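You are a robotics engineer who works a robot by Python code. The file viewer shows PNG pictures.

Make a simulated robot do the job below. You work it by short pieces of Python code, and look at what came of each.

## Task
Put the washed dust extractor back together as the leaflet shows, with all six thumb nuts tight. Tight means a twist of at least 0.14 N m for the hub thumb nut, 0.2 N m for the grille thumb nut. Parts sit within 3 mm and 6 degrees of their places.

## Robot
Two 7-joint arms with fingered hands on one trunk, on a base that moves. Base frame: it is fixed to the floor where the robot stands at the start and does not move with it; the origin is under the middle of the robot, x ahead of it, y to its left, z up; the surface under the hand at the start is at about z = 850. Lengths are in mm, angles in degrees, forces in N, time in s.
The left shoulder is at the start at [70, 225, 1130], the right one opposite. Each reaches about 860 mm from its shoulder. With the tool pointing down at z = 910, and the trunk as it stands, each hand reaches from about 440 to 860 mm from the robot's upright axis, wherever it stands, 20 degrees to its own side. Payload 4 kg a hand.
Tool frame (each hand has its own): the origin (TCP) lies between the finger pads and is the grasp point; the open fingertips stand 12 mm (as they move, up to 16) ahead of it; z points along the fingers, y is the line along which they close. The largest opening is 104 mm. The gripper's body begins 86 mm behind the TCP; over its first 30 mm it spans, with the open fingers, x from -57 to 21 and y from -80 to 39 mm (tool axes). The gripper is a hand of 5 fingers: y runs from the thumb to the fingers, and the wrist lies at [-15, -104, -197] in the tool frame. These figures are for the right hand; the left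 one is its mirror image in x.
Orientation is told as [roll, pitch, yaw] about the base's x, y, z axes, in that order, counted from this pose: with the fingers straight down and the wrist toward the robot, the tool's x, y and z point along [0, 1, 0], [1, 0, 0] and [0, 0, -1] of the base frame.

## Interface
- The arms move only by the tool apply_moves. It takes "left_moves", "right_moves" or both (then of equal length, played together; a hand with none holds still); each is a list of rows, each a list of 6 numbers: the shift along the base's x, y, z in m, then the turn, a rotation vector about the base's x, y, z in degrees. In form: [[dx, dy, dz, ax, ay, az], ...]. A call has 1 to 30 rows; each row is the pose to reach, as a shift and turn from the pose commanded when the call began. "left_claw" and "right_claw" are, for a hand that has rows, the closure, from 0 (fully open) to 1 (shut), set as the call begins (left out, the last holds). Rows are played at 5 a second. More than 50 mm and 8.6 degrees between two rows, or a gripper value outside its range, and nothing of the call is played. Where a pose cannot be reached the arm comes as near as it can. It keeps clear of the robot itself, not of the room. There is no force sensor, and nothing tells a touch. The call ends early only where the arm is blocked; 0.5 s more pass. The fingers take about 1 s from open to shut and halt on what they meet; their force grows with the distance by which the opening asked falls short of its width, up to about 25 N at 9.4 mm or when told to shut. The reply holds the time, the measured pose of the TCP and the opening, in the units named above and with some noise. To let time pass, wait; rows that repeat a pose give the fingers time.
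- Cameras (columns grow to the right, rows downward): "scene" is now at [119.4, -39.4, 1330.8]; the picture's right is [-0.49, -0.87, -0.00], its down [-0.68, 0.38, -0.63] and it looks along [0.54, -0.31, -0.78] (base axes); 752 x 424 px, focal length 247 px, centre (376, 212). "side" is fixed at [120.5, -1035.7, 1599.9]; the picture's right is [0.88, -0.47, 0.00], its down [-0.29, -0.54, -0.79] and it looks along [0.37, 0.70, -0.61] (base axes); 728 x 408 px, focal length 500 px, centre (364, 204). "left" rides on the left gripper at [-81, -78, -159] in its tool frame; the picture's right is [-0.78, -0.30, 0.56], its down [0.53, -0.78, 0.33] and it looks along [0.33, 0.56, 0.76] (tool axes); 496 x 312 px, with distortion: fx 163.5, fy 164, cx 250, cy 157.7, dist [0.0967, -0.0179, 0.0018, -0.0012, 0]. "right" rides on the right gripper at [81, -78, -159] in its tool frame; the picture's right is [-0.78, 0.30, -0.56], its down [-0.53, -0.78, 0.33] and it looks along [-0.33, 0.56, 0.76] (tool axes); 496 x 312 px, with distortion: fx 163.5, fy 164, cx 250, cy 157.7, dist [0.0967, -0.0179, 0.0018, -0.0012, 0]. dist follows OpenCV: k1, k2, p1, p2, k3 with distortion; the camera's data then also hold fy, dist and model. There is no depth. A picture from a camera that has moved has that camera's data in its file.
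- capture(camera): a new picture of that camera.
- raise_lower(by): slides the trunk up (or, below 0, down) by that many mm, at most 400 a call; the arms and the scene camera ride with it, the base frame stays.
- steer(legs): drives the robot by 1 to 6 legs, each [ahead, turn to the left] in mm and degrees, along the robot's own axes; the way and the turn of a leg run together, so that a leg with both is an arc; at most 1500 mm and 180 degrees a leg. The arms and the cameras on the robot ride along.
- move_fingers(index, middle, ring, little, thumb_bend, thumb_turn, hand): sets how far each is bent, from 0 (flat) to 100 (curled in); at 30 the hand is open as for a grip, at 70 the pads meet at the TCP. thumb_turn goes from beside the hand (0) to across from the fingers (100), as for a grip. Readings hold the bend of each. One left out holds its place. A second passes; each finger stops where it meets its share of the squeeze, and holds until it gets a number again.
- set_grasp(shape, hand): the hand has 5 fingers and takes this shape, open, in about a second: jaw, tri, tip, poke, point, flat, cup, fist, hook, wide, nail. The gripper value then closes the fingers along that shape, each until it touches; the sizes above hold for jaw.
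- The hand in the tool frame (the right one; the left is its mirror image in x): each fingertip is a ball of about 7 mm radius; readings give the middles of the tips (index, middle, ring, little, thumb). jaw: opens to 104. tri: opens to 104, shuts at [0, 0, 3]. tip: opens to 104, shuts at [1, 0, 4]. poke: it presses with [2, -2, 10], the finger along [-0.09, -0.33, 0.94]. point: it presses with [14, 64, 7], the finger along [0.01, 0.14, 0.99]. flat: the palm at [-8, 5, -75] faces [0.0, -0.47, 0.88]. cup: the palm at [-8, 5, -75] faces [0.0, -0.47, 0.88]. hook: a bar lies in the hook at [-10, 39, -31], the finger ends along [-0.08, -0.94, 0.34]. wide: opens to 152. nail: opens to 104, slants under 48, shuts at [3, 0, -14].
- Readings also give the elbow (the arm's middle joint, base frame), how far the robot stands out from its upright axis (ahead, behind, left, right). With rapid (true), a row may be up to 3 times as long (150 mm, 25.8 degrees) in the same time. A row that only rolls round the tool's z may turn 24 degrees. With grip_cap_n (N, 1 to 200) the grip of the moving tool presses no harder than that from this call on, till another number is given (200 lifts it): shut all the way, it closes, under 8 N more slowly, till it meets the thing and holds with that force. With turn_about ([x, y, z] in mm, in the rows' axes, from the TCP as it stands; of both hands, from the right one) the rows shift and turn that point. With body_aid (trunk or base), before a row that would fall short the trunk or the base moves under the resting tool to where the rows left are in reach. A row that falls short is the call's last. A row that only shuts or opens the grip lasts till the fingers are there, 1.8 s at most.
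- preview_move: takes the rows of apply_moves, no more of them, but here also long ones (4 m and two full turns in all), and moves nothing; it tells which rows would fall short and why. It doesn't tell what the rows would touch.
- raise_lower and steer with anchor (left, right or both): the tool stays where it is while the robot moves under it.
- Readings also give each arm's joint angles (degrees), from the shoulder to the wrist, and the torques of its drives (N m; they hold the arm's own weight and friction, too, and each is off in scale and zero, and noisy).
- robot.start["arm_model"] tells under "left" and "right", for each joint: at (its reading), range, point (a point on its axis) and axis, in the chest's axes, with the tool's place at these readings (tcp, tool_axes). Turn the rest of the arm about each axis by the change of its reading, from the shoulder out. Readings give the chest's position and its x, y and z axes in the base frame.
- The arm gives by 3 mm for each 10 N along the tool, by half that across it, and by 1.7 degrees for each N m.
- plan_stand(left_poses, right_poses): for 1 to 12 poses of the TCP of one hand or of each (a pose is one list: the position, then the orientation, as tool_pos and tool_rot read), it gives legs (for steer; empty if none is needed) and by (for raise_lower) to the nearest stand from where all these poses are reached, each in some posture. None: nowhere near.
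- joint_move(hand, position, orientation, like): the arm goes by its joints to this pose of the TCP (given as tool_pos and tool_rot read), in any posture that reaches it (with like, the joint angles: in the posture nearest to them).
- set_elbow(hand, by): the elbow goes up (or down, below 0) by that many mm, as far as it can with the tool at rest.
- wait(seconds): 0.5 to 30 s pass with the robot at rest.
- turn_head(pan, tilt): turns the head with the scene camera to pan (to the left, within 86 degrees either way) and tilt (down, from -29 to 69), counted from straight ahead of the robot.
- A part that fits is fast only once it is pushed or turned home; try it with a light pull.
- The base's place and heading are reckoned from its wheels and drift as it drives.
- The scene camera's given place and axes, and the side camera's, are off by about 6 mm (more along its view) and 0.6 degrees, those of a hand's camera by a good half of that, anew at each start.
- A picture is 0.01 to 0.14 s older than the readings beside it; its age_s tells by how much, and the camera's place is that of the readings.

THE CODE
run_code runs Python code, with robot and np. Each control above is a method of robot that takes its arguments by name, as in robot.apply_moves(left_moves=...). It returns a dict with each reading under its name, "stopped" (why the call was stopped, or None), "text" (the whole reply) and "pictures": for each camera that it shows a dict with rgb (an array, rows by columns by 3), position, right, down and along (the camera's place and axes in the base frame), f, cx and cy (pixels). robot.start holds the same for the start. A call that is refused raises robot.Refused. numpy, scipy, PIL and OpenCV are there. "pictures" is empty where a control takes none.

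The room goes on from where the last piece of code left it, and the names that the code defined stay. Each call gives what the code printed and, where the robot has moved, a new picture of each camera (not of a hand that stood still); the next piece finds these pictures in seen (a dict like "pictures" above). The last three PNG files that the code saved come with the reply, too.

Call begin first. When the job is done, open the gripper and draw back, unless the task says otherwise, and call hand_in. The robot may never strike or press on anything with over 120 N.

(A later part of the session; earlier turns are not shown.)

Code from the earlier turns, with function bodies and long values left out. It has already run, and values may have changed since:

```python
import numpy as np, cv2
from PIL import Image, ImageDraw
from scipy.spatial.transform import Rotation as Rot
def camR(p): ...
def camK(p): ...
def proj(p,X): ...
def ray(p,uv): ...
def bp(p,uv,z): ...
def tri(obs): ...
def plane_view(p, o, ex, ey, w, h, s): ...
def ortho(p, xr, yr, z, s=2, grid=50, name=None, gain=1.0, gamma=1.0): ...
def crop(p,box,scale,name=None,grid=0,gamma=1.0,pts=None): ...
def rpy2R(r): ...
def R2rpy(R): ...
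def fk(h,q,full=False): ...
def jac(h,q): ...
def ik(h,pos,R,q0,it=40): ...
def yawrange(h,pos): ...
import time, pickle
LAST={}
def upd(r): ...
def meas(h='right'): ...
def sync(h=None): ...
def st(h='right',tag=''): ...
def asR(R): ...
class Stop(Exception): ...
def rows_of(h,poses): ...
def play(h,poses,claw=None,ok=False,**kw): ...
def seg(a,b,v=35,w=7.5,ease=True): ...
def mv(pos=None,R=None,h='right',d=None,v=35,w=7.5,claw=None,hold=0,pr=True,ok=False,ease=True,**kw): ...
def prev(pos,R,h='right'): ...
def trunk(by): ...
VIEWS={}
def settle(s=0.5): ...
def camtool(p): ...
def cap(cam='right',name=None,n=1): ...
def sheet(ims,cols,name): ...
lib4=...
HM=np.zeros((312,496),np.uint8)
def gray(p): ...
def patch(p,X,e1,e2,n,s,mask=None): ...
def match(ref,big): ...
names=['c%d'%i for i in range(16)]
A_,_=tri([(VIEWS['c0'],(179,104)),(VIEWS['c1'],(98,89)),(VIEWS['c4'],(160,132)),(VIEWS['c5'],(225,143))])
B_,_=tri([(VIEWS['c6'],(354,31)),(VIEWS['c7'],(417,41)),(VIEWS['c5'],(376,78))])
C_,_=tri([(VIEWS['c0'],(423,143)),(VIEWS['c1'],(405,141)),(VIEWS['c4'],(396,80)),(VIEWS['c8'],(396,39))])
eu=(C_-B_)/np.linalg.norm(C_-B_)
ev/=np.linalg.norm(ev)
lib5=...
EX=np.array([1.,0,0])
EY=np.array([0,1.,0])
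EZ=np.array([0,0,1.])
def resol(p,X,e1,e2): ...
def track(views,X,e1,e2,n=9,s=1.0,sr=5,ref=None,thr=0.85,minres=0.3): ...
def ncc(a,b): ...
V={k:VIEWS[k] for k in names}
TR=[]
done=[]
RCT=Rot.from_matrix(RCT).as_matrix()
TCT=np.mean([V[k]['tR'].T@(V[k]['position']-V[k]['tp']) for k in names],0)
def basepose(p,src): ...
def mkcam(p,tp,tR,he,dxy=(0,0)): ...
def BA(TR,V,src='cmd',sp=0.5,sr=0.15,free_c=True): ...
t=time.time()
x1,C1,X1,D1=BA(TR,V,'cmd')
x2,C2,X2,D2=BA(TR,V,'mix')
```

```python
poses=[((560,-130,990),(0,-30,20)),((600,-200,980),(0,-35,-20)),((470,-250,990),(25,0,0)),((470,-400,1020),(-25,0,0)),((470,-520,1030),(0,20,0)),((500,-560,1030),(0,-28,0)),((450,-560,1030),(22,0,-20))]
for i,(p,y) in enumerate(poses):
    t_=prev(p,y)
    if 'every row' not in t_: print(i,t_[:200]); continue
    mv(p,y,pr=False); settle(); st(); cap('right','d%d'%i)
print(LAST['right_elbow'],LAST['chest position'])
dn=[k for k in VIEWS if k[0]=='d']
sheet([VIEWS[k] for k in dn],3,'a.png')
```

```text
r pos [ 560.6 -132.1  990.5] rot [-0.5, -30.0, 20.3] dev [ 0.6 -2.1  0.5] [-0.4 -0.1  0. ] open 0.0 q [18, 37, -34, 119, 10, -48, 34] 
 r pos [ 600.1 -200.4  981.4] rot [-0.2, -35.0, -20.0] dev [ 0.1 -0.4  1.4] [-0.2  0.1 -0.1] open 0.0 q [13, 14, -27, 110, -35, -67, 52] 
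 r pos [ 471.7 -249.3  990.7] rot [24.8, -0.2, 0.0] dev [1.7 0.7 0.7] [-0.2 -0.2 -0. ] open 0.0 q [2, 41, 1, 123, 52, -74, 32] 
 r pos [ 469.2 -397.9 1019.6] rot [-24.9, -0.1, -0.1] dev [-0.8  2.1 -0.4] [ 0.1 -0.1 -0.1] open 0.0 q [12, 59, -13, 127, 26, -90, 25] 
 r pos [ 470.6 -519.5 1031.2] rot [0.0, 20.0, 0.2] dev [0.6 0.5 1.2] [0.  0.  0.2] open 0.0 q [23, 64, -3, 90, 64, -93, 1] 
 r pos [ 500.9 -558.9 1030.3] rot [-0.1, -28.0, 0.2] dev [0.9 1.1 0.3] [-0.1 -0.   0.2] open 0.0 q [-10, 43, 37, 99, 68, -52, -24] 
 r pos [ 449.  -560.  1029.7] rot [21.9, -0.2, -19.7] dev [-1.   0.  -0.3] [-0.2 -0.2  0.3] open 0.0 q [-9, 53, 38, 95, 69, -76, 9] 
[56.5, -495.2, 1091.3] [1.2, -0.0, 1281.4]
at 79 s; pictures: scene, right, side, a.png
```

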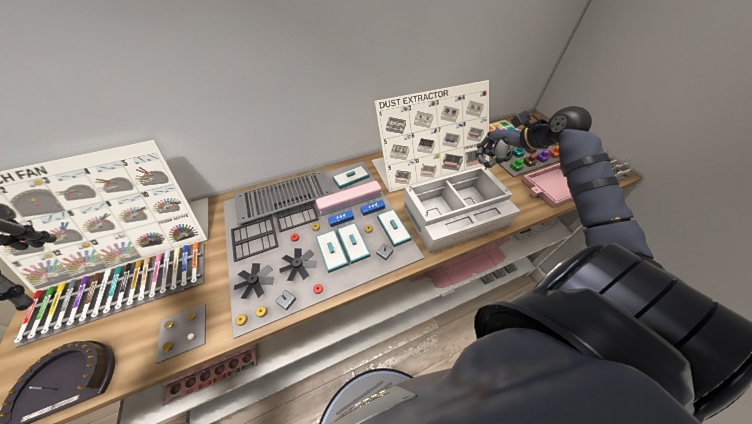

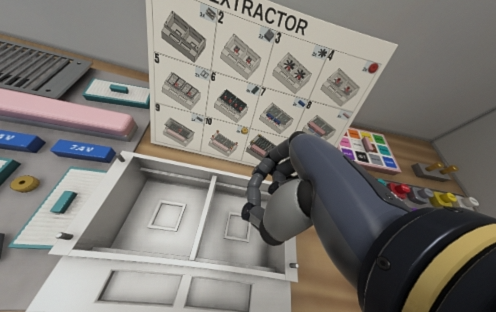

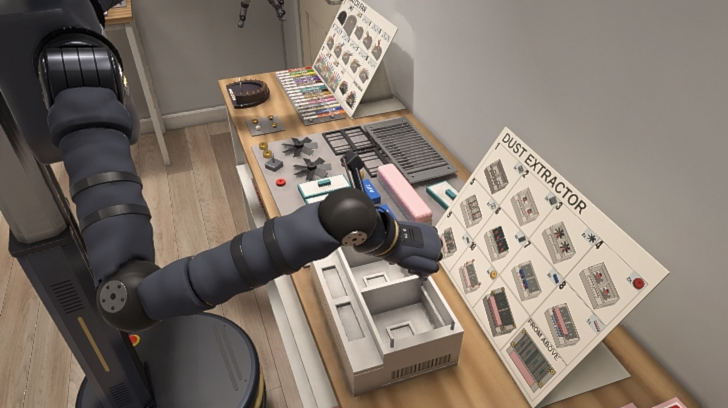

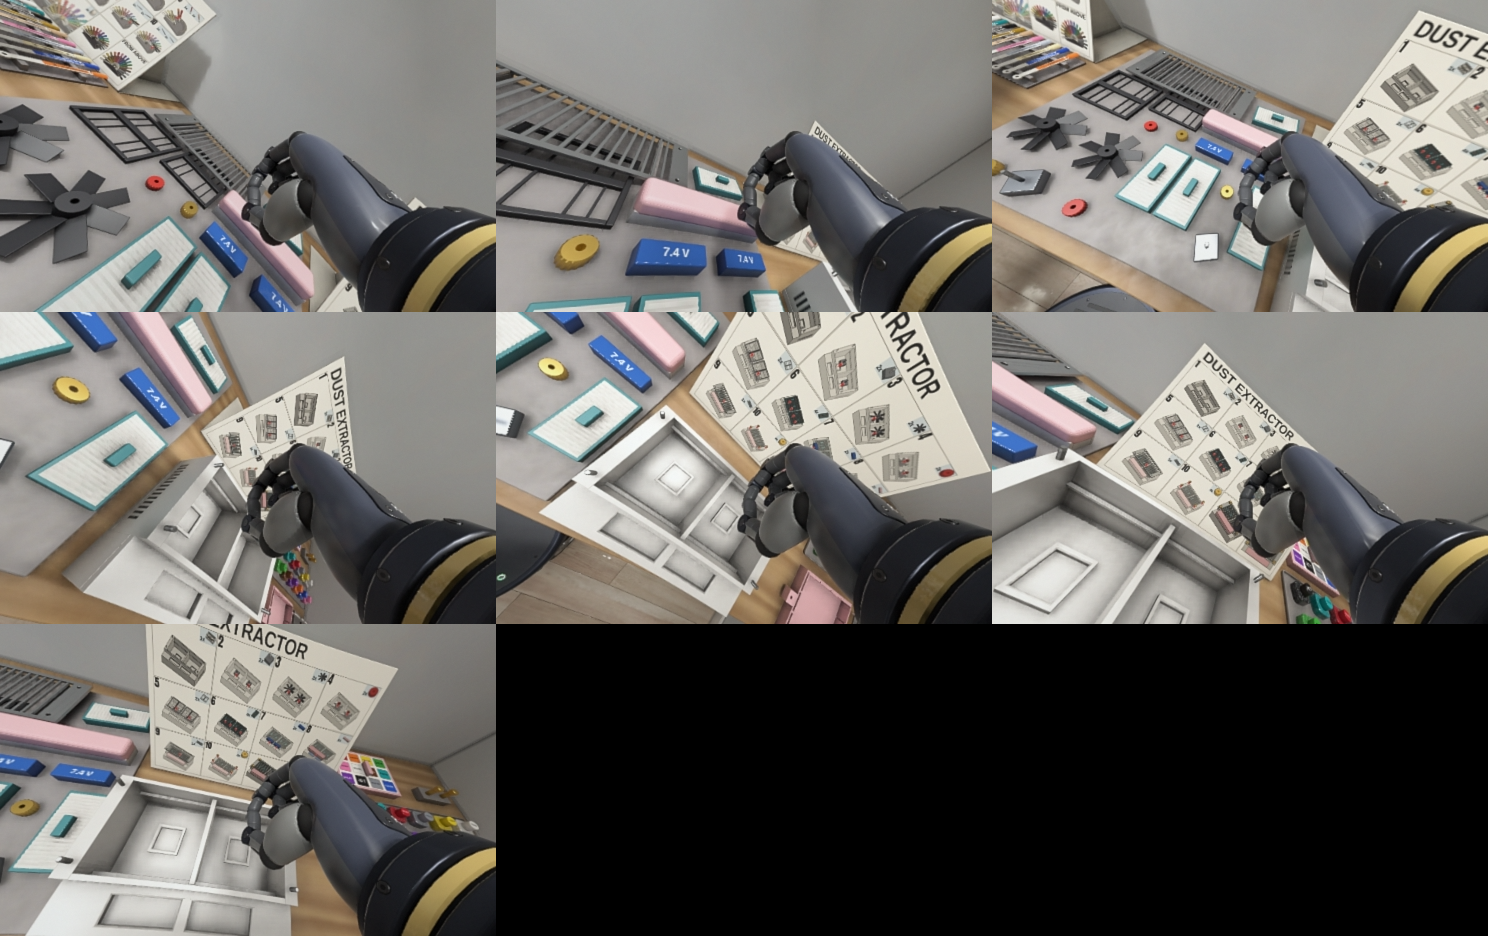

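```python
names=['c%d'%i for i in range(16)]+dn
def basepose(p,src='avg'):
    tR=(RCT.T@camR(p)).T
    tc=np.array(p['position'])-tR@TCT
    return (p['cp']+p['tp']+tc)/3,tR
V0={k:VIEWS[k] for k in names}
V=dict(C2)
for k in dn: V[k]=mkcam(VIEWS[k],*basepose(VIEWS[k]),x2[:6],x2[6:8])
Xl=X2[[i for i,t in enumerate(TR) if t[2]=='L']]
c0=Xl.mean(0); nrm=np.linalg.svd(Xl-c0)[2][2]; print('leaf plane rms',((Xl-c0)@nrm).std(),nrm)
eu=np.cross(nrm,EZ); eu/=np.linalg.norm(eu); eu*=np.sign(-eu[1]); ev=np.cross(nrm,eu); ev*=np.sign(-ev[2])
TR2=[]
for X,tr in zip(X2,TR):
    if tr[2]=='L':
        X=X-nrm*((X-c0)@nrm); o=track(V,X,eu,ev,9,1.3,3)
    else: o=track(V,X,EX,EY,8,1.0,4,thr=0.88,minres=0.4)
    if o: TR2.append((X,o,tr[2]))
x3,C3,X3,D3=BA(TR2,V0,'avg',0.35,0.06)
print(np.round(D3,2).tolist())
HE=x3[:8].copy(); print(TCT+HE[:3])
pickle.dump((VIEWS,TR2,x3,C3,X3,RCT,TCT),open('cal.pkl','wb'))
Xt=X3[[i for i,t in enumerate(TR2) if t[2]=='T']]
print(np.sort(Xt[:,2]))
```

```text
leaf plane rms 0.3554140071834958 [ 0.9 -0.1 -0.5]
avg median res 0.06085431161439142 he [2.77, 2.23, -2.11, -0.06, -0.01, -0.01, 0.18, 0.16] sd [0.23, 0.23, 0.34, 0.04, 0.03, 0.03, 0.08, 0.07]
view rms [0.23, 0.29, 0.25, 0.03, 0.03, 0.03]
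[[-0.18, -0.14, 0.12, 0.0, -0.07, -0.0], [-0.12, -0.13, 0.26, -0.04, -0.04, 0.03], [0.12, 0.32, -0.13, 0.02, 0.02, -0.0], [-0.23, 0.06, -0.08, -0.01, 0.04, 0.03], [0.36, -0.38, 0.42, -0.01, 0.02, 0.04], [-0.16, 0.41, 0.42, 0.04, -0.07, -0.01], [0.09, 0.11, -0.06, -0.02, -0.01, -0.02], [-0.25, 0.04, -0.51, 0.06, 0.06, -0.05], [0.46, 0.54, 0.35, 0.06, -0.03, 0.06], [0.07, 0.2, -0.27, -0.04, -0.0, -0.03], [-0.04, 0.31, -0.16, -0.02, -0.02, -0.03], [-0.44, -0.14, 0.46, 0.01, 0.02, -0.02], [-0.04, -0.13, 0.16, -0.0, 0.02, -0.02], [0.15, -0.14, 0.12, 0.01, -0.01, -0.01], [-0.42, 0.37, -0.25, 0.01, 0.01, -0.04], [0.22, 0.29, -0.23, 0.01, -0.02, 0.01], [0.14, -0.3, -0.12, -0.02, 0.0, -0.02], [0.06, -0.15, -0.11, -0.02, -0.01, 0.04], [-0.1, -0.53, -0.03, 0.0, 0.06, 0.02], [0.05, -0.07, -0.15, -0.01, -0.0, 0.02], [-0.1, -0.18, 0.03, 0.05, 0.03, -0.02], [-0.02, -0.55, -0.1, -0.06, 0.01, -0.0], [0.38, 0.19, -0.17, 0.05, -0.02, 0.01]]
[  84.4  -76.3 -159.8]
[857.4 857.8 858.  858.2 858.3 858.3 858.4 858.5 858.5 858.6 858.8 858.8 858.9 859.  859.  859.  859.1 859.2 859.3 859.3 859.4 859.6 860.  860.3 860.4 860.6
 860.7 860.7 861.3 861.6 861.9 862.  862.  862.1 863.1 863.8 864.1 864.3 865.  865.  866.  866.  866.6 867.1 867.1 867.3 867.3 867.5 867.9 868.  870.  870.6
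 870.6 870.7 870.7 870.7 871.1 871.1 871.4 871.5 872.2 872.5 872.5 872.7 872.8 872.9 872.9 872.9 872.9 872.9 873.  873.  873.1 873.4 873.4 873.4 873.5 873.5
 873.6 873.9 873.9 874.  874.  874.4 874.4 874.5 874.6 875.1 875.3 875.8 875.8 876.1 876.3 876.3 876.4 876.4 876.9 877.  877.7 877.9 878.5 878.6 878.6 878.9
 879.  879.2 879.2 879.3 879.4 879.4 879.4 879.5 879.5 879.5 879.5 879.6 879.9 879.9 882.  882.2 930.7 932.4 932.8 934.3 934.6 945.  945.  945. ]
at 79 s; pictures: none, as the robot has not moved
```

```python
lib6=r'''
def cal(p):
    return mkcam(p,*basepose(p),HE[:6],HE[6:8])
def Rz(a):
    return Rot.from_euler('z',a,degrees=True).as_matrix()
def fview(p,fr,ar,br,z,s=3,grid=10,lab=20,gamma=1.0,stretch=False,pts=None):
    # fr=(x,y,yaw); a ahead (up in picture), b left
    R=Rz(fr[2]); o=np.array([fr[0],fr[1],z])+R@np.array([ar[1],br[1],0])
    img=plane_view(p,o,-R[:,1],-R[:,0],br[1]-br[0],ar[1]-ar[0],s)
    if stretch:
        lo,hi=np.percentile(img,[1,99.5]); img=np.clip((img-lo)/(hi-lo+1e-6)*255,0,255).astype(np.uint8)
    if gamma!=1: img=(255*(img/255.)**gamma).astype(np.uint8)
    im=Image.fromarray(img); d=ImageDraw.Draw(im,'RGBA')
    if grid:
        for a in np.arange(np.ceil(ar[0]/grid)*grid,ar[1]+.01,grid):
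            v=(ar[1]-a)*s; big=abs(a%lab)<1e-6; d.line([(0,v),(im.width,v)],fill=(0,200,255,90 if big else 35))
            if big: d.text((2,v+1),'%d'%a,fill=(255,0,0,255))
        for b in np.arange(np.ceil(br[0]/grid)*grid,br[1]+.01,grid):
            u=(br[1]-b)*s; big=abs(b%lab)<1e-6; d.line([(u,0),(u,im.height)],fill=(0,200,255,90 if big else 35))
            if big: d.text((u+2,2),'%d'%b,fill=(255,0,0,255))
    if pts is not None:
        for q in pts:
            u=(br[1]-q[1])*s; v=(ar[1]-q[0])*s; d.ellipse([u-1.5,v-1.5,u+1.5,v+1.5],fill=(255,0,255,255))
    return im
'''
exec(lib6)
C=dict(C3)
for X in Xt[Xt[:,2]>900]: print(X)
fr=(470,-500,-8.5)
sheet([fview(C[k],fr,(-135,85),(-165,165),934,2.3) for k in ('d6','c0','c5','c2')],2,'a.png')
```

```text
[ 528.8 -395.5  945. ]
[ 510.9 -523.4  934.3]
[ 503.1 -511.4  930.7]
[ 490.1 -643.6  945. ]
[ 500.2 -524.5  932.4]
[ 510.1 -517.4  934.6]
[ 389.8 -496.   932.8]
[ 529.9 -395.9  945. ]
at 79 s; pictures: a.png
```

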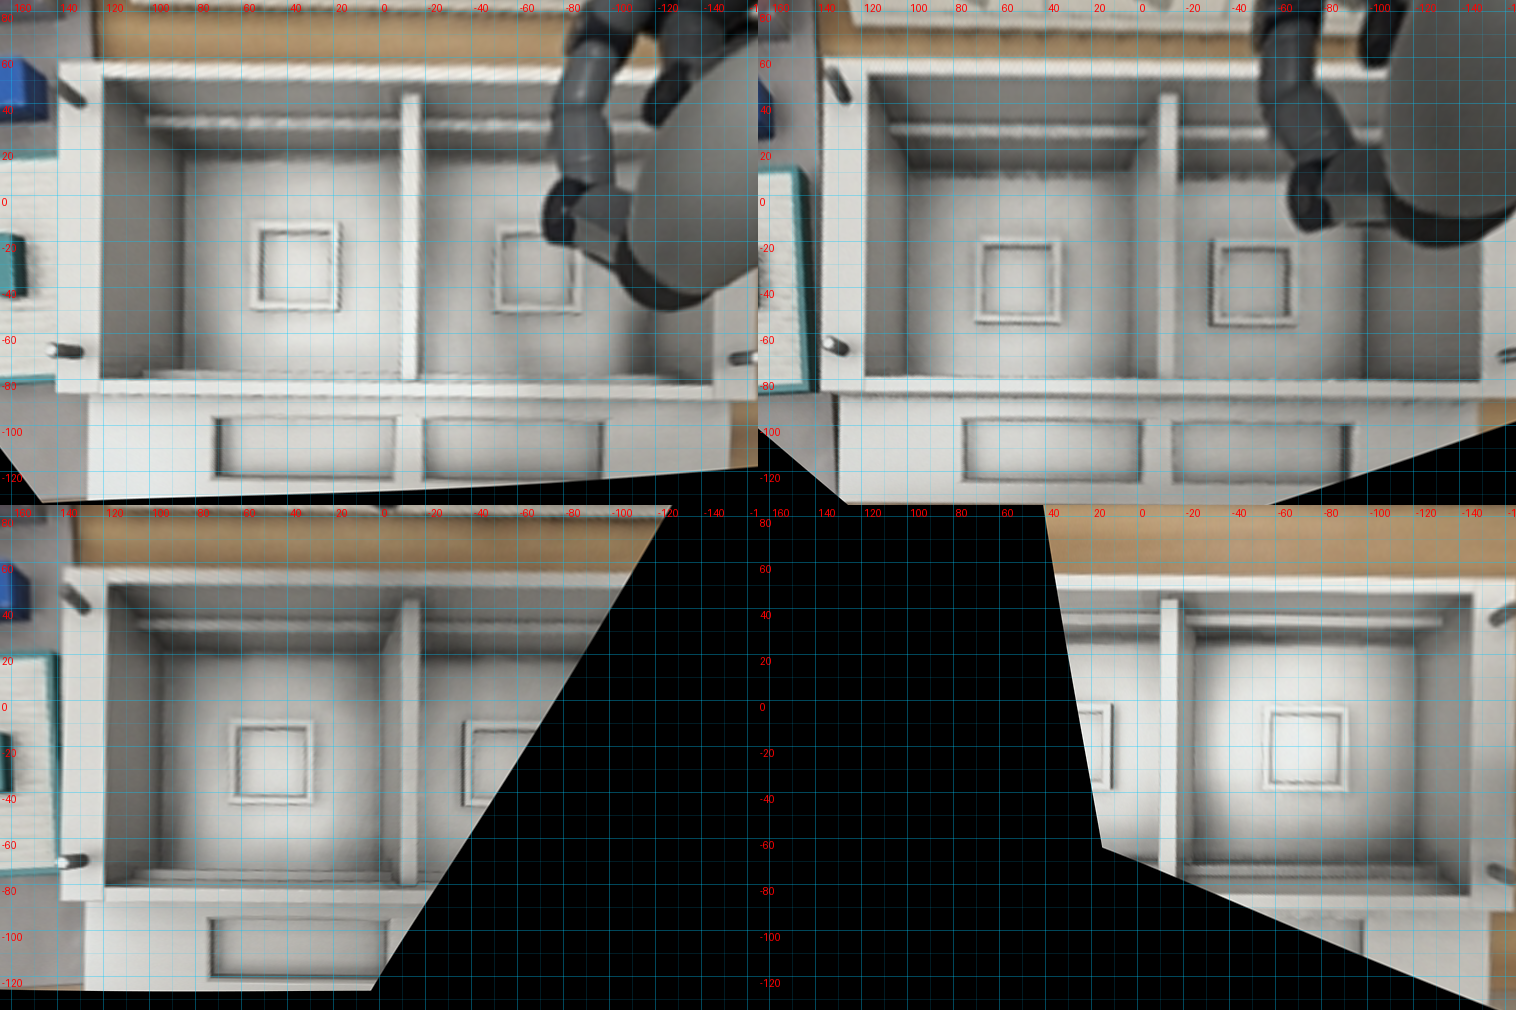

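```python
lib7=r'''
from scipy.ndimage import map_coordinates
def line(a,b,n=None,trim=1.5):
    a=np.array(a,float);b=np.array(b,float); L=np.linalg.norm(b-a); d=(b-a)/L
    t=np.linspace(trim/L,1-trim/L,n or 12)
    return a+t[:,None]*(b-a),np.tile(d,(len(t),1))
def rect(ca,cb,ha,hb,z,n=10,sides='0123'):
    c=[(ca+ha,cb+hb,z),(ca+ha,cb-hb,z),(ca-ha,cb-hb,z),(ca-ha,cb+hb,z)]
    return [line(c[int(i)],c[(int(i)+1)%4],n) for i in sides]   # 0 far,1 right,2 near,3 left
def circ(ca,cb,r,z,n=24,t0=0,t1=360):
    t=np.radians(np.linspace(t0,t1,n,endpoint=(t1-t0<360)))
    return [(np.stack([ca+r*np.cos(t),cb+r*np.sin(t),np.full(n,z)],1),np.stack([-np.sin(t),np.cos(t),0*t],1))]
def occl(o,P,boxes,eps=0.8):
    out=np.zeros(len(P),bool); d=P-o; d[np.abs(d)<1e-9]=1e-9
    for lo,hi in boxes:
        lo=np.array(lo)+eps*0.5; hi=np.array(hi)-eps*0.5
        t1=(lo-o)/d; t2=(hi-o)/d
        tn=np.minimum(t1,t2).max(1); tf=np.maximum(t1,t2).min(1)
        out|=(tn<tf)&(tn<1)&(tf>0)
    return out
def edgefind(p,uv,nn,r,mask=None,minstr=3.0):
    H,W=p['rgb'].shape[:2]
    ok=(uv[:,0]>r+2)&(uv[:,0]<W-r-2)&(uv[:,1]>r+2)&(uv[:,1]<H-r-2)
    if mask is not None: ok&=mask[np.clip(uv[:,1].astype(int),0,H-1),np.clip(uv[:,0].astype(int),0,W-1)]==0
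    t=np.arange(-r-.5,r+.51,0.25); tt=np.stack([-nn[:,1],nn[:,0]],1); prof=0
    if 'f32' not in p: p['f32']=p['rgb'].astype(np.float32)
    for k in(-0.8,0,0.8):
        q=(uv[:,None]+t[None,:,None]*nn[:,None]+k*tt[:,None]-0.5).astype(np.float32)
        prof=prof+cv2.remap(p['f32'],q[...,0],q[...,1],cv2.INTER_CUBIC)/3
    g=np.linalg.norm(prof[:,4:]-prof[:,:-4],axis=2)/np.sqrt(3); tc=t[2:-2]
    pk=np.zeros_like(g,bool); pk[:,1:-1]=(g[:,1:-1]>=g[:,:-2])&(g[:,1:-1]>g[:,2:])
    sc=np.where(pk,g*np.exp(-0.5*(tc/(0.7*r))**2),0); j=sc.argmax(1); i=np.arange(len(uv)); j=np.clip(j,1,len(tc)-2)
    a,b,c=g[i,j-1],g[i,j],g[i,j+1]; off=tc[j]+0.25*np.clip(0.5*(a-c)/np.minimum(a-2*b+c,-1e-6),-1,1)
    ok&=(sc.max(1)>0)&(b>minstr)
    return ok,off,b
def fit(model,par,free,views,rs=(3,2,1.5,1.2,1.2),prior=None,pr=True,minstr=3.0,extra=None):
    # model(par,p)-> (R,t,segs,boxes); returns new par
    par=dict(par); p0=dict(par)
    def pts(pa,p):
        R,t,segs,boxes=model(pa,p)
        P=np.vstack([s[0] for s in segs]); T=np.vstack([s[1] for s in segs]); return R,t,P,T,boxes
    for r in rs:
        Js=[];es=[];ws=[]
        for p in views:
            R,t,P,T,boxes=pts(par,p); Pw=P@R.T+t
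            uv=proj(p,Pw); tg=proj(p,Pw+0.2*T@R.T)-uv; ln=np.linalg.norm(tg,axis=1,keepdims=True)+1e-9; tg/=ln; nn=np.stack([-tg[:,1],tg[:,0]],1)
            uv=np.clip(uv,-1e3,1e4)
            ok,off,s=edgefind(p,uv,nn,r,p.get('mask',HM if p.get('cam')=='right' else None),minstr)
            if boxes: ok&=~occl(R.T@(np.array(p['position'])-t),P,boxes)
            if extra is not None: ok&=extra(p,Pw,uv)
            p['dbg']=(uv[ok],uv[ok]+nn[ok]*off[ok,None])
            if ok.sum()==0: continue
            J=[]
            for k in free:
                q=dict(par); q[k]+=0.01; R2,t2,P2,_,_=pts(q,p)
                J.append(((proj(p,P2[ok]@R2.T+t2)-uv[ok])*nn[ok]).sum(1)/0.01)
            Js.append(np.array(J).T); es.append(off[ok]); ws.append(np.minimum(s[ok]/15,1))
        J=np.vstack(Js);e=np.concatenate(es);w0=np.concatenate(ws); d=np.zeros(len(free))
        pw=np.array([1/(prior or {}).get(k,10.)**2 for k in free]); cur=np.array([par[k]-p0[k] for k in free])
        for it in range(6):
            w=w0/(1+((e-J@d)/max(0.3,r/2/(1+it)))**2)/0.35**2
            Hh=J.T@(J*w[:,None])+np.diag(pw); d=np.linalg.solve(Hh,J.T@(w*e)-pw*cur)
        for k,x in zip(free,d): par[k]+=x
    sd=np.sqrt(np.diag(np.linalg.inv(Hh)))
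    par['_n']=len(e); par['_res']=float(np.median(np.abs(e-J@d)))
    if pr: print(' '.join('%s=%.2f(%.2f)'%(k,par[k],s) for k,s in zip(free,sd)),'n',len(e),'res %.2f'%par['_res'])
    return par
def overlay(p,model,par,scale=3,box=None,pad=12,gamma=1.0,size=None):
    R,t,segs,boxes=model(par,p); P=np.vstack([s[0] for s in segs])
    if boxes: P=P[~occl(R.T@(np.array(p['position'])-t),P,boxes)]
    uv=proj(p,P@R.T+t); H,W=p['rgb'].shape[:2]
    if box is None:
        box=(int(max(0,uv[:,0].min()-pad)),int(max(0,uv[:,1].min()-pad)),int(min(W,uv[:,0].max()+pad)),int(min(H,uv[:,1].max()+pad)))
        if box[2]<=box[0] or box[3]<=box[1]: box=(0,0,20,20)
    if size: scale=size/max(box[2]-box[0],box[3]-box[1])
    im=crop(p,box,scale,gamma=gamma); d=ImageDraw.Draw(im)
    for q in uv:
        x=(q[0]-box[0])*scale;y=(q[1]-box[1])*scale; d.rectangle([x-.6,y-.6,x+.6,y+.6],fill=(255,0,255))
    return im
def m_house(q,p=None):
    s=rect(0,0,q['ia'],q['ib'],q['zr'],24)+rect(0,0,q['oa'],q['ob'],q['zr'],24)
    s+=rect(0,0,q['ia'],q['dv'],q['zd'],12,'13')
    for sg in(1,-1):
        s+=rect(q['pa'],sg*q['pb'],q['pi'],q['pi'],q['zp'],6)+rect(q['pa'],sg*q['pb'],q['po'],q['po'],q['zp'],6)
        s+=rect(q['ba'],sg*q['bb'],q['bha'],q['bhb'],q['zk'],8)
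        for sa in(1,-1): s+=[line((sa*q['la'],sg*10,q['zl']),(sa*q['la'],sg*120,q['zl']),10)]
    s+=[line((-q['fa'],q['kb'],q['zk']),(-q['fa'],-q['kb'],q['zk']),20)]
    for sg in(1,-1): s+=[line((-q['fa'],sg*q['kb'],q['zk']),(-q['oa'],sg*q['kb'],q['zk']),8)]
    z0=855
    b=[((q['ia'],-q['ob'],z0),(q['oa'],q['ob'],q['zr'])),((-q['oa'],-q['ob'],z0),(-q['ia'],q['ob'],q['zr'])),
       ((-q['oa'],q['ib'],z0),(q['oa'],q['ob'],q['zr'])),((-q['oa'],-q['ob'],z0),(q['oa'],-q['ib'],q['zr'])),((-q['ia'],-q['dv'],z0),(q['ia'],q['dv'],q['zd'])),
       ((-q['fa'],-q['kb'],z0),(-q['oa'],q['kb'],q['zk']))]
    return Rz(q['yaw']),np.array([q['x'],q['y'],0]),s,b
'''
exec(lib7)
H=dict(x=452.3,y=-510.5,yaw=-9.0,zr=944.5,ia=62,ib=127,oa=68,ob=144,dv=3.7,zd=934,pa=0,pb=65,pi=19,po=23,zp=865,ba=-92,bb=45,bha=14,bhb=40,zk=925,la=58,zl=900,fa=118,kb=144)
hv=[C[k] for k in ('c0','c1','c2','c3','c4','c5','c6','d3','d4','d5','d6')]
H=fit(m_house,H,['x','y','yaw','zr','ia','ib','oa','ob','dv','zd'],hv)
sheet([overlay(C[k],m_house,H,size=740) for k in ('d6','c0','c5','d5')],2,'a.png')
```

```text
x=451.10(0.02) y=-510.41(0.02) yaw=-9.05(0.01) zr=945.24(0.05) ia=61.65(0.04) ib=127.90(0.04) oa=67.91(0.05) ob=146.03(0.04) dv=3.68(0.03) zd=932.85(0.13) n 2435 res 0.20
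at 79 s; pictures: a.png
```

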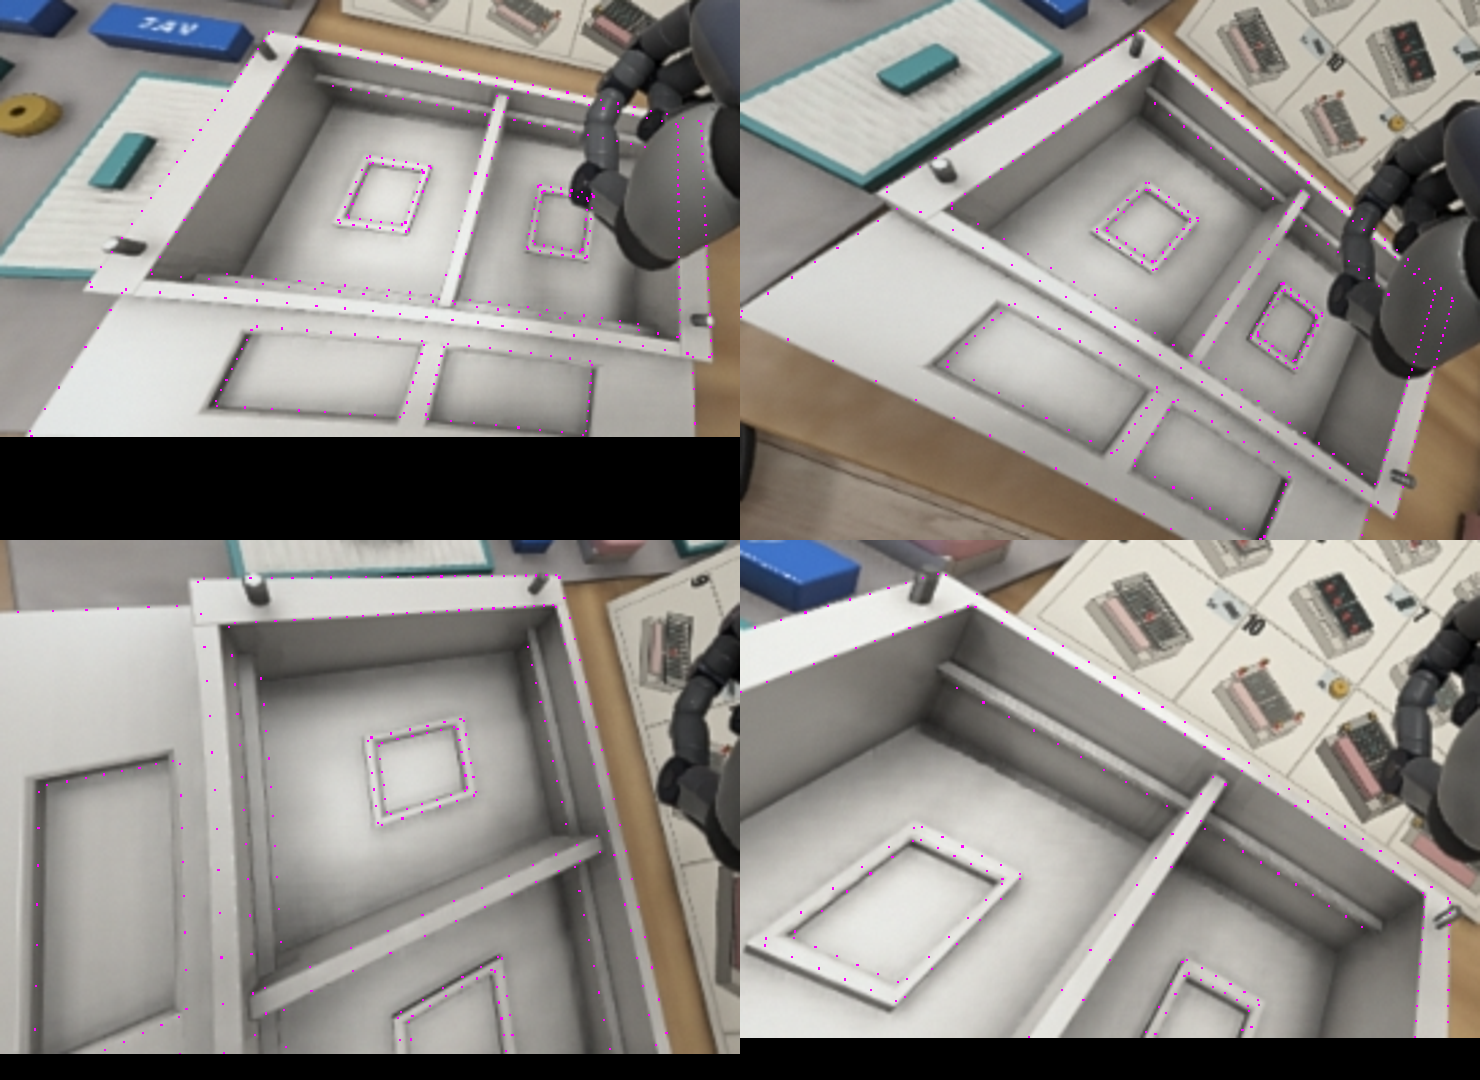

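```python
H.update(pi=17.6,po=22.6,zp=867,pb=65.8,zl=906,la=57,ba=-92.5,bb=45,bha=14.5,bhb=41,zk=927,kb=146,fa=124)
H=fit(m_house,H,['pa','pb','pi','po','zp','zl','la','ba','bb','bha','bhb','zk','fa','kb'],hv,rs=(2.5,2,1.5,1.2,1.2,1.0))
lib8=r'''
def cylsil(p,R,t,ca,cb,r,z0,z1,n=6):
    o=R.T@(np.array(p['position'])-t); d=o[:2]-np.array([ca,cb]); L=np.linalg.norm(d); a=np.arctan2(d[1],d[0]); 
    b=np.arccos(min(r/L,1)) 
    return [line((ca+r*np.cos(a+s*b),cb+r*np.sin(a+s*b),z0),(ca+r*np.cos(a+s*b),cb+r*np.sin(a+s*b),z1),n,0.8) for s in(1,-1)],np.degrees(a),np.degrees(b)
def cyl(p,R,t,ca,cb,r,z0,z1,n=20,top=True,bot=True,side=True):
    s,a,b=cylsil(p,R,t,ca,cb,r,z0,z1,max(3,int((z1-z0)/2.5)))
    if not side: s=[]
    if top: s+=circ(ca,cb,r,z1,n)
    if bot: s+=circ(ca,cb,r,z0,n//2,a-b,a+b)
    return s
def m_cyl(q,p):
    R=np.eye(3);t=np.array([q['x'],q['y'],0]); s=cyl(p,R,t,0,0,q['r'],q['z0'],q['z1'],q.get('n',12))
    if q.get('rh'): s+=circ(0,0,q['rh'],q['z1'],10)
    return R,t,s,[]
def h2w(a,b,z=0): return Rz(H['yaw'])@np.array([a,b,0.])+np.array([H['x'],H['y'],z])
def w2h(X): return Rz(H['yaw']).T@(np.array(X,float)-np.array([H['x'],H['y'],0]))
'''
exec(lib8)
ST={}; ims=[]
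for nm,(a,b) in dict(FL=(-51,137),BL=(55,137),FR=(-51,-137),BR=(55,-137)).items():
    X=h2w(a,b); q=dict(x=X[0],y=X[1],r=2.7,z0=945.2,z1=960)
    q=fit(m_cyl,q,['x','y','z1','r'],hv,rs=(4,3,2,1.5,1.2)); ST[nm]=q; print(nm,w2h((q['x'],q['y'],0)))
    ims+=[overlay(C[k],m_cyl,q,size=240,pad=6) for k in (('c0','c5','d6') if b>0 else ('c1','c2','d4'))]
sheet(ims,6,'b.png')
sheet([overlay(C[k],m_house,H,size=740) for k in ('d6','c5')],2,'a.png')
```

```text
pa=-1.20(0.03) pb=65.96(0.04) pi=19.89(0.03) po=23.55(0.03) zp=866.43(0.12) zl=907.15(0.24) la=56.59(0.08) ba=-94.36(0.04) bb=47.94(0.04) bha=14.06(0.04) bhb=40.97(0.05) zk=919.60(0.10) fa=126.51(0.21) kb=146.74(0.09) n 2592 res 0.15
x=420.18(0.03) y=-366.73(0.05) z1=961.95(0.20) r=2.87(0.03) n 190 res 0.18
FL [-53.1 137.    0. ]
x=522.98(0.06) y=-383.19(0.05) z1=961.89(0.16) r=2.80(0.03) n 244 res 0.18
BL [ 51.  136.9   0. ]
x=376.94(0.05) y=-637.67(0.13) z1=961.68(0.22) r=2.86(0.05) n 143 res 0.11
FR [ -53.2 -137.3    0. ]
x=482.44(0.09) y=-652.70(0.18) z1=960.42(0.29) r=-0.02(0.05) n 113 res 0.11
BR [  53.3 -135.6    0. ]
at 79 s; pictures: b.png, a.png
```

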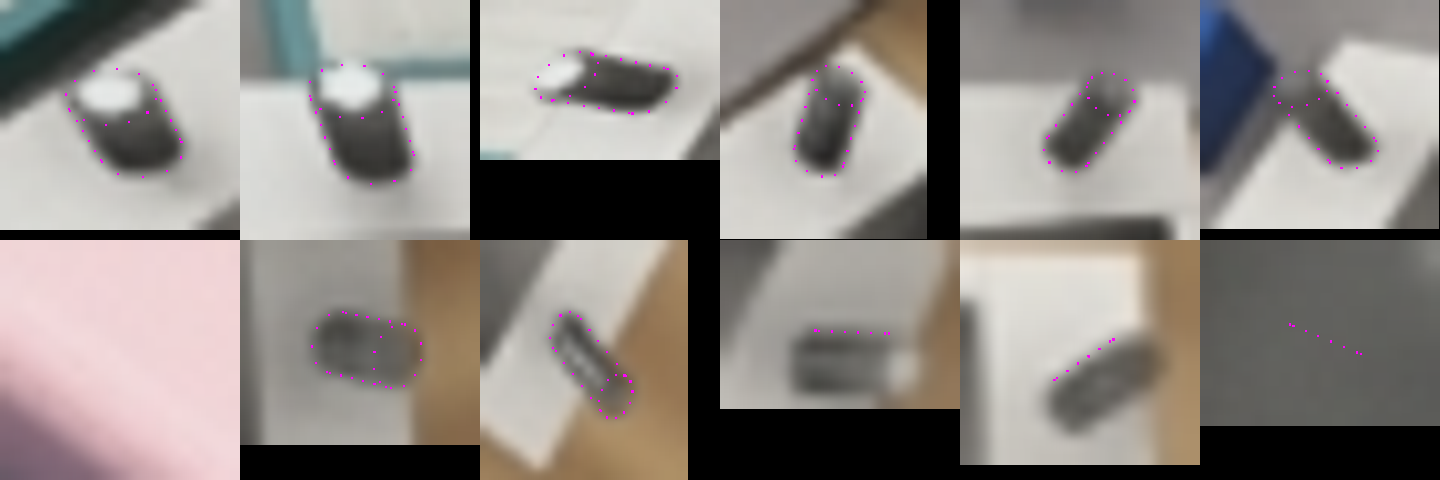

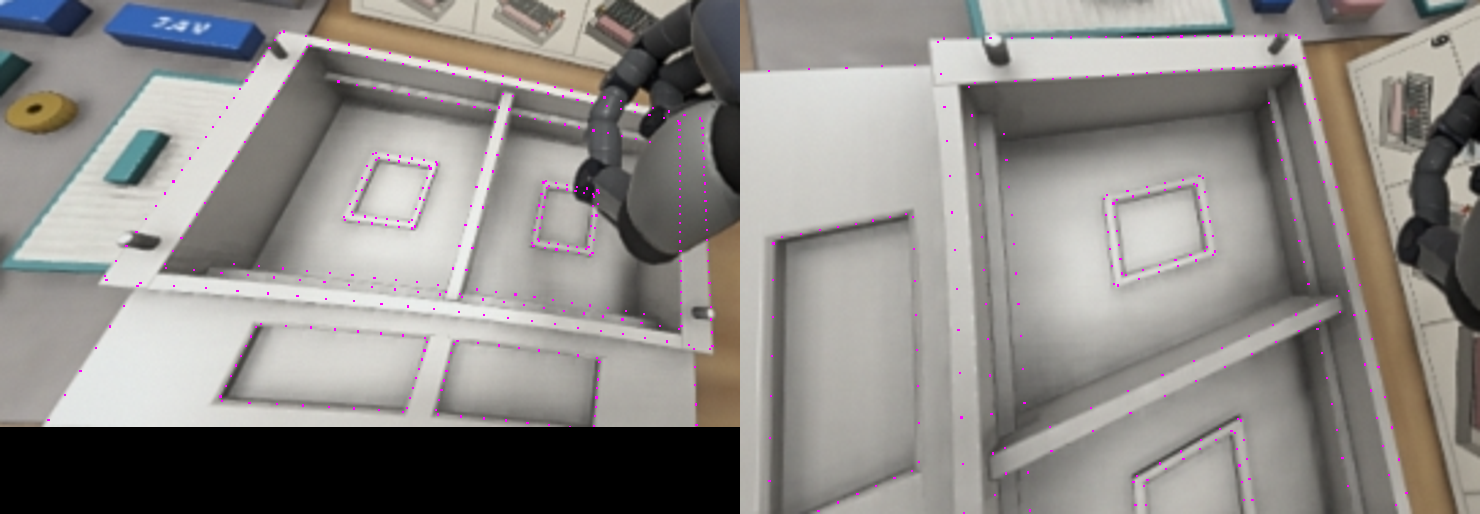

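```python
X=h2w(-1.1,0); H.update(x=X[0],y=X[1],ia=62.8,oa=69,pa=0,ba=-93.3,la=57,fa=125.4)
H=fit(m_house,H,['x','y','yaw','zr','ia','ib','oa','ob','dv','zd','pa','pb','pi','po','zp','zl','la','ba','bb','bha','bhb','zk','fa','kb'],hv,rs=(1.5,1.2,1.2,1.0))
for nm,(a,b) in dict(FL=(-52,137),BL=(52,137),FR=(-52,-137),BR=(52,-137)).items():
    X=h2w(a,b); q=dict(x=X[0],y=X[1],r=2.85,z0=945.2,z1=961.9)
    q=fit(m_cyl,q,['x','y'],hv,rs=(2,1.5,1.2),pr=False); ST[nm]=q; print(nm,np.round(w2h((q['x'],q['y'],0)),2).tolist())
fr=(H['x'],H['y'],H['yaw'])
sheet([fview(C[k],fr,(-32,32),(34,98),867,5,5,10,stretch=True) for k in ('d5','c1','c3','c5')]+[fview(C[k],fr,(-32,32),(-98,-34),867,5,5,10,stretch=True) for k in ('c0','c1','c2','c3')],4,'a.png')
sheet([fview(C[k],fr,(-130,-55),(-10,150),920,4,5,10,stretch=True) for k in ('c0','c5','d6','d3')],2,'b.png')
```

```text
x=449.94(0.02) y=-510.23(0.02) yaw=-9.07(0.01) zr=945.25(0.05) ia=62.96(0.03) ib=127.90(0.03) oa=68.92(0.03) ob=146.03(0.04) dv=3.67(0.03) zd=932.82(0.13) pa=-0.03(0.04) pb=65.97(0.04) pi=19.89(0.03) po=23.55(0.03) zp=866.40(0.13) zl=906.46(0.21) la=58.07(0.06) ba=-93.19(0.05) bb=47.93(0.04) bha=14.07(0.04) bhb=40.98(0.05) zk=919.58(0.11) fa=125.37(0.22) kb=146.73(0.09) n 2825 res 0.15
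FL [-52.0, 137.03, 0.0]
BL [52.06, 136.93, 0.0]
FR [-52.0, -137.28, 0.0]
BR [52.01, -137.15, 0.0]
at 79 s; pictures: a.png, b.png
```

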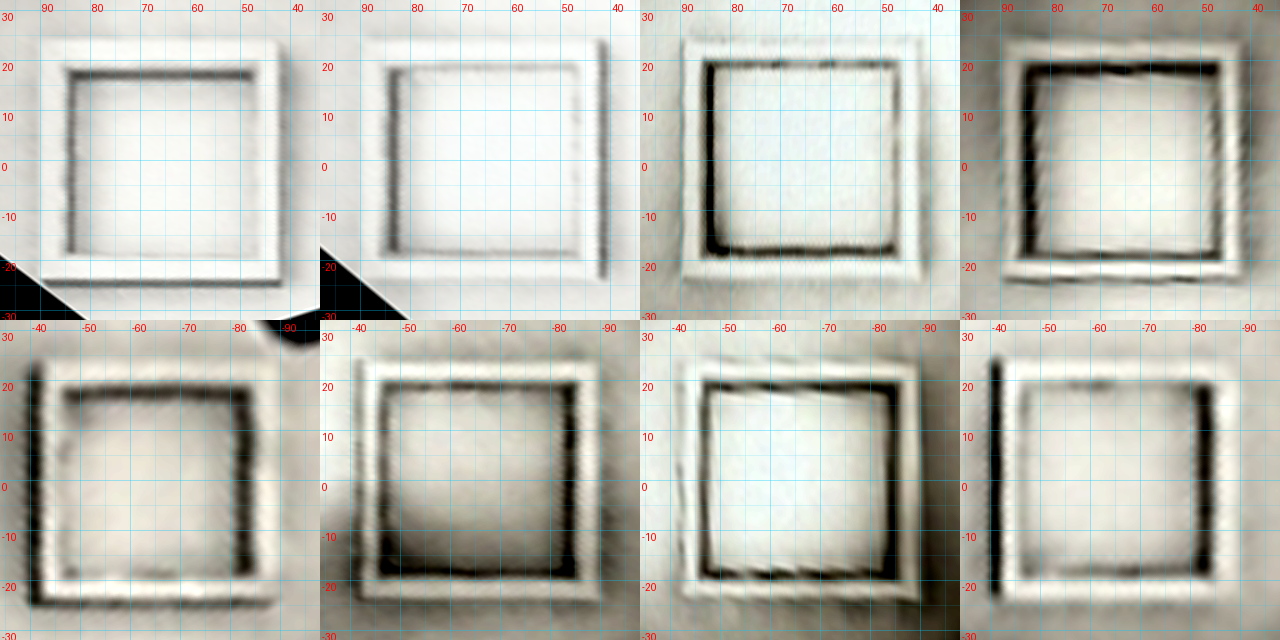

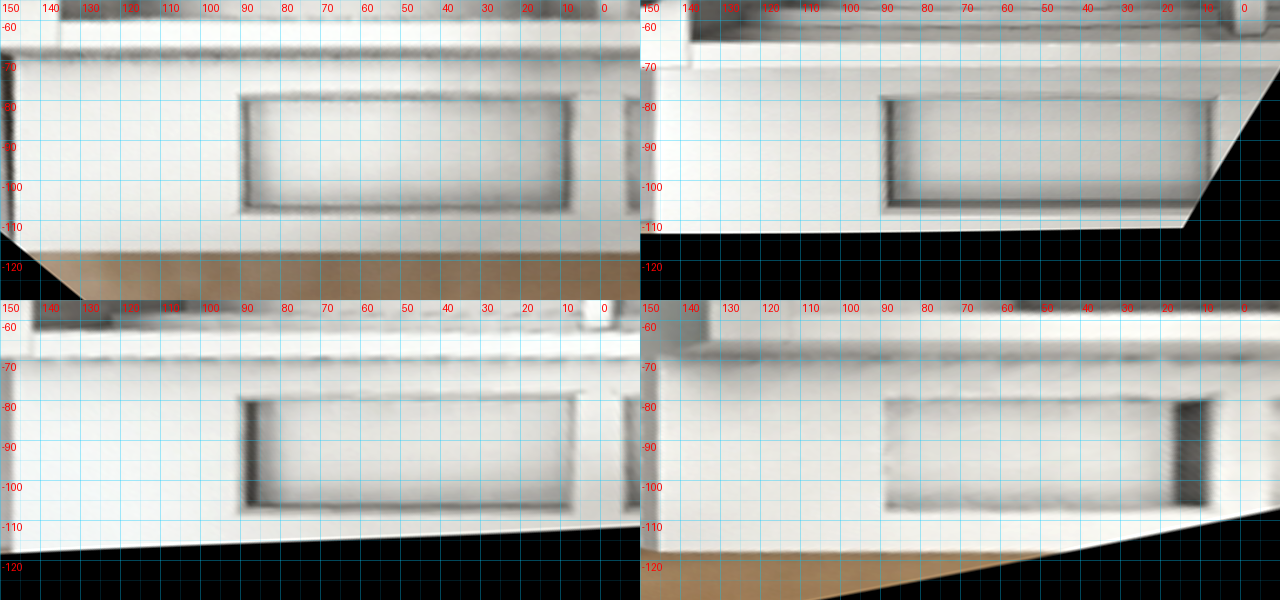

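```python
H['fa']=118
lib9=r'''
def boxsegs(p,R,t,ca,cb,ha,hb,z0,z1,n=8,bot=True,vert=True):
    o=R.T@(np.array(p['position'])-t)
    vis=[o[0]>ca+ha,o[1]<cb-hb,o[0]<ca-ha,o[1]>cb+hb]
    s=rect(ca,cb,ha,hb,z1,n)
    if bot: s+=rect(ca,cb,ha,hb,z0,n,''.join(str(i) for i in range(4) if vis[i]))
    if vert:
        c=[(ca+ha,cb+hb),(ca+ha,cb-hb),(ca-ha,cb-hb),(ca-ha,cb+hb)]
        for i in range(4):
            if vis[i] or vis[i-1]: s+=[line(c[i]+(z0,),c[i]+(z1,),3)]
    return s
def pose_of(q):
    R=Rz(q.get('yaw',0))@Rot.from_rotvec(np.radians([q.get('ra',0),q.get('rb',0),0])).as_matrix()
    return R,np.array([q['x'],q['y'],q['z']])
def m_box(q,p):
    R,t=pose_of(q); s=boxsegs(p,R,t,0,0,q['ha'],q['hb'],0,q['h'],10)
    if 'th' in q: s+=boxsegs(p,R,t,0,0,q['ta'],q['tb'],q['h'],q['th'],6,bot=False)
    return R,t,s,[]
def m_motor(q,p):
    R,t=pose_of(q); s=boxsegs(p,R,t,0,0,q['ha'],q['ha'],0,q['h'],10)+cyl(p,R,t,0,0,q['r'],q['h'],q['hs'],10)
    return R,t,s,[]
def m_nut(q,p):
    R,t=pose_of(q); s=cyl(p,R,t,0,0,q['r'],0,q['h'],28)+circ(0,0,q['rh'],q['h'],12)
    return R,t,s,[]
def m_hub(q,p):
    R,t=pose_of(q); s=circ(0,0,q['r'],q['h'],28)+circ(0,0,q['rh'],q['h'],12)
    return R,t,s,[]
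def vis(X,views,mind=0,maxd=420):
    out=[]
    for p in views:
        uv=proj(p,np.array(X,float))
        if 8<uv[0]<488 and 8<uv[1]<304 and not HM[int(uv[1]),int(uv[0])] and np.linalg.norm(np.array(X)-p['position'])<maxd: out.append(p)
    return sorted(out,key=lambda p:-resol(p,np.array(X,float),EX,EY))
'''
exec(lib9)
AV=list(C.values())
from functools import reduce
def medview(xr,yr,z,s=3,views=None):
    st_=[]
    for p in (views or AV):
        q=dict(p); im=plane_view(q,(xr[1],yr[1],z),(0,-1,0),(-1,0,0),yr[1]-yr[0],xr[1]-xr[0],s).astype(np.float32)
        q['rgb']=np.repeat((255*(1-HM))[...,None],3,2).astype(np.uint8); m=plane_view(q,(xr[1],yr[1],z),(0,-1,0),(-1,0,0),yr[1]-yr[0],xr[1]-xr[0],s)
        im[m<250]=np.nan; st_.append(im)
    return np.nan_to_num(np.nanmedian(st_,0)).astype(np.uint8)
import warnings; warnings.filterwarnings('ignore')
img=medview((380,640),(-350,190),873,2.6,[C[k] for k in ('c6','c7','c8','c9','c10','c11','c12','c13','c14','d0','d2','d3')])
im=Image.fromarray(img); d=ImageDraw.Draw(im,'RGBA')
for x in range(380,641,20): d.line([(0,(640-x)*2.6),(im.width,(640-x)*2.6)],fill=(0,200,255,70)); d.text((2,(640-x)*2.6),str(x),fill='red')
for y in range(-340,191,20): d.line([((190-y)*2.6,0),((190-y)*2.6,im.height)],fill=(0,200,255,70)); d.text(((190-y)*2.6,2),str(y),fill='red')
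im.save('a.png')
```

```text
at 79 s; pictures: a.png
```

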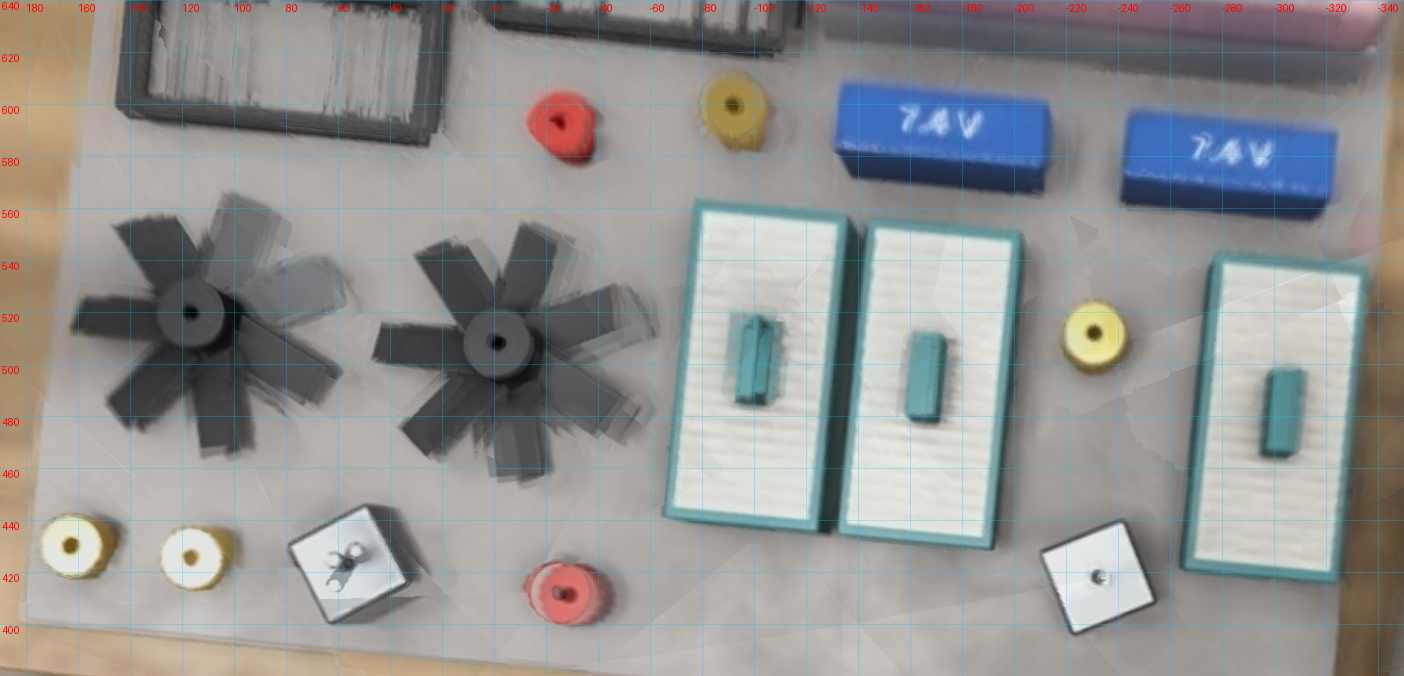

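```python
ZM=858.0
PT={}; ims=[]
def dofit(nm,model,q,free,show=2,**kw):
    vs=vis((q['x'],q['y'],870),AV,maxd=kw.pop('maxd',380)); print(nm,len(vs),end=' ')
    PT[nm]=fit(model,q,free,vs,**kw)
    return [overlay(p,model,PT[nm],size=235,pad=6) for p in vs[:show]]
ims+=dofit('motA',m_motor,dict(x=423,y=56,z=ZM,yaw=28,ha=17.7,h=14,r=2.8,hs=38),['x','y','z','yaw','ha','h','hs','r'],3)
ims+=dofit('motB',m_motor,dict(x=418,y=-232.5,z=ZM,yaw=20,ha=17.7,h=14,r=2.8,hs=38),['x','y','z','yaw','ha','h','hs','r'],3)
for nm,(x,y) in dict(y1=(430,163),y2=(425.5,117),y3=(600,-92),y4=(512,-231)).items():
    ims+=dofit(nm,m_nut,dict(x=x,y=y,z=ZM,r=12,h=13,rh=3),['x','y','z','r','h','rh'],1)
for nm,(x,y) in dict(r1=(411.5,-27),r2=(593,-25)).items():
    ims+=dofit(nm,m_nut,dict(x=x,y=y,z=ZM,r=12,h=9,rh=3),['x','y','z','r','h','rh'],2)
for nm,(x,y) in dict(i1=(519.5,117),i2=(508,-1)).items():
    ims+=dofit(nm,m_hub,dict(x=x,y=y,z=ZM,r=13,h=17,rh=3),['x','y','r','h','rh'],2)
for nm,(x,y,a) in dict(f1=(499,-101,-6),f2=(492.5,-167,-6),f3=(481,-300,-6),f4=(748,-287,92)).items():
    ims+=dofit(nm,m_box,dict(x=x,y=y,z=ZM,yaw=a,ha=61,hb=30,h=14,ta=16,tb=5,th=22),['x','y','z','yaw','ha','hb','h','ta','tb','th'],1,rs=(5,4,3,2,1.5,1.2))
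for nm,(x,y,a) in dict(b1=(592,-172,-5),b2=(581,-283,-5)).items():
    ims+=dofit(nm,m_box,dict(x=x,y=y,z=ZM,yaw=a,ha=13,hb=40,h=20),['x','y','z','yaw','ha','hb','h'],1)
sheet(ims,6,'a.png')
```

```text
motA 5 x=422.98(0.03) y=56.15(0.04) z=856.65(0.19) yaw=27.65(0.16) ha=16.42(0.03) h=15.73(0.21) hs=33.53(0.48) r=2.76(0.03) n 421 res 0.17
motB 6 x=417.96(0.02) y=-232.44(0.03) z=856.44(0.26) yaw=21.82(0.14) ha=16.43(0.02) h=16.11(0.30) hs=40.65(0.37) r=2.92(0.03) n 510 res 0.16
y1 3 x=430.12(0.04) y=164.00(0.12) z=855.31(0.35) r=11.50(0.04) h=15.01(0.30) rh=2.99(0.06) n 175 res 0.14
y2 3 x=425.49(0.04) y=117.27(0.08) z=853.93(0.39) r=11.56(0.04) h=16.49(0.39) rh=3.00(0.06) n 190 res 0.17
y3 8 x=601.39(0.07) y=-91.41(0.04) z=858.61(0.16) r=12.62(0.04) h=11.17(0.17) rh=2.95(0.06) n 486 res 0.21
y4 7 x=512.71(0.05) y=-230.95(0.03) z=855.22(0.28) r=11.49(0.03) h=14.71(0.28) rh=2.91(0.05) n 407 res 0.15
r1 5 x=411.41(0.03) y=-24.88(0.05) z=856.99(0.23) r=11.38(0.03) h=10.59(0.25) rh=3.14(0.05) n 303 res 0.24
r2 6 x=597.06(0.08) y=-22.46(0.06) z=859.23(0.19) r=12.53(0.04) h=7.21(0.19) rh=1.55(0.14) n 320 res 0.13
i1 3 x=518.73(0.13) y=115.25(0.14) r=12.97(0.07) h=17.14(0.33) rh=2.81(0.09) n 116 res 0.09
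i2 7 x=507.17(0.05) y=-2.17(0.04) r=12.95(0.03) h=17.42(0.11) rh=2.97(0.05) n 276 res 0.10
f1 8 Traceback (most recent call last):
  File "code20", line 17, in <module>
    ims+=dofit(nm,m_box,dict(x=x,y=y,z=ZM,yaw=a,ha=61,hb=30,h=14,ta=16,tb=5,th=22),['x','y','z','yaw','ha','hb','h','ta','tb','th'],1,rs=(5,4,3,2,1.5,1.2))
         ~~~~~^^^^^^^^^^^^^^^^^^^^^^^^^^^^^^^^^^^^^^^^^^^^^^^^^^^^^^^^^^^^^^^^^^^^^^^^^^^^^^^^^^^^^^^^^^^^^^^^^^^^^^^^^^^^^^^^^^^^^^^^^^^^^^^^^^^^^^^^^^^^^
  File "code20", line 6, in dofit
    PT[nm]=fit(model,q,free,vs,**kw)
           ~~~^^^^^^^^^^^^^^^^^^^^^^
IndexError: boolean index did not match indexed array along axis 0; size of axis is 70 but size of corresponding boolean axis is 73
at 79 s; pictures: none, as the robot has not moved
```

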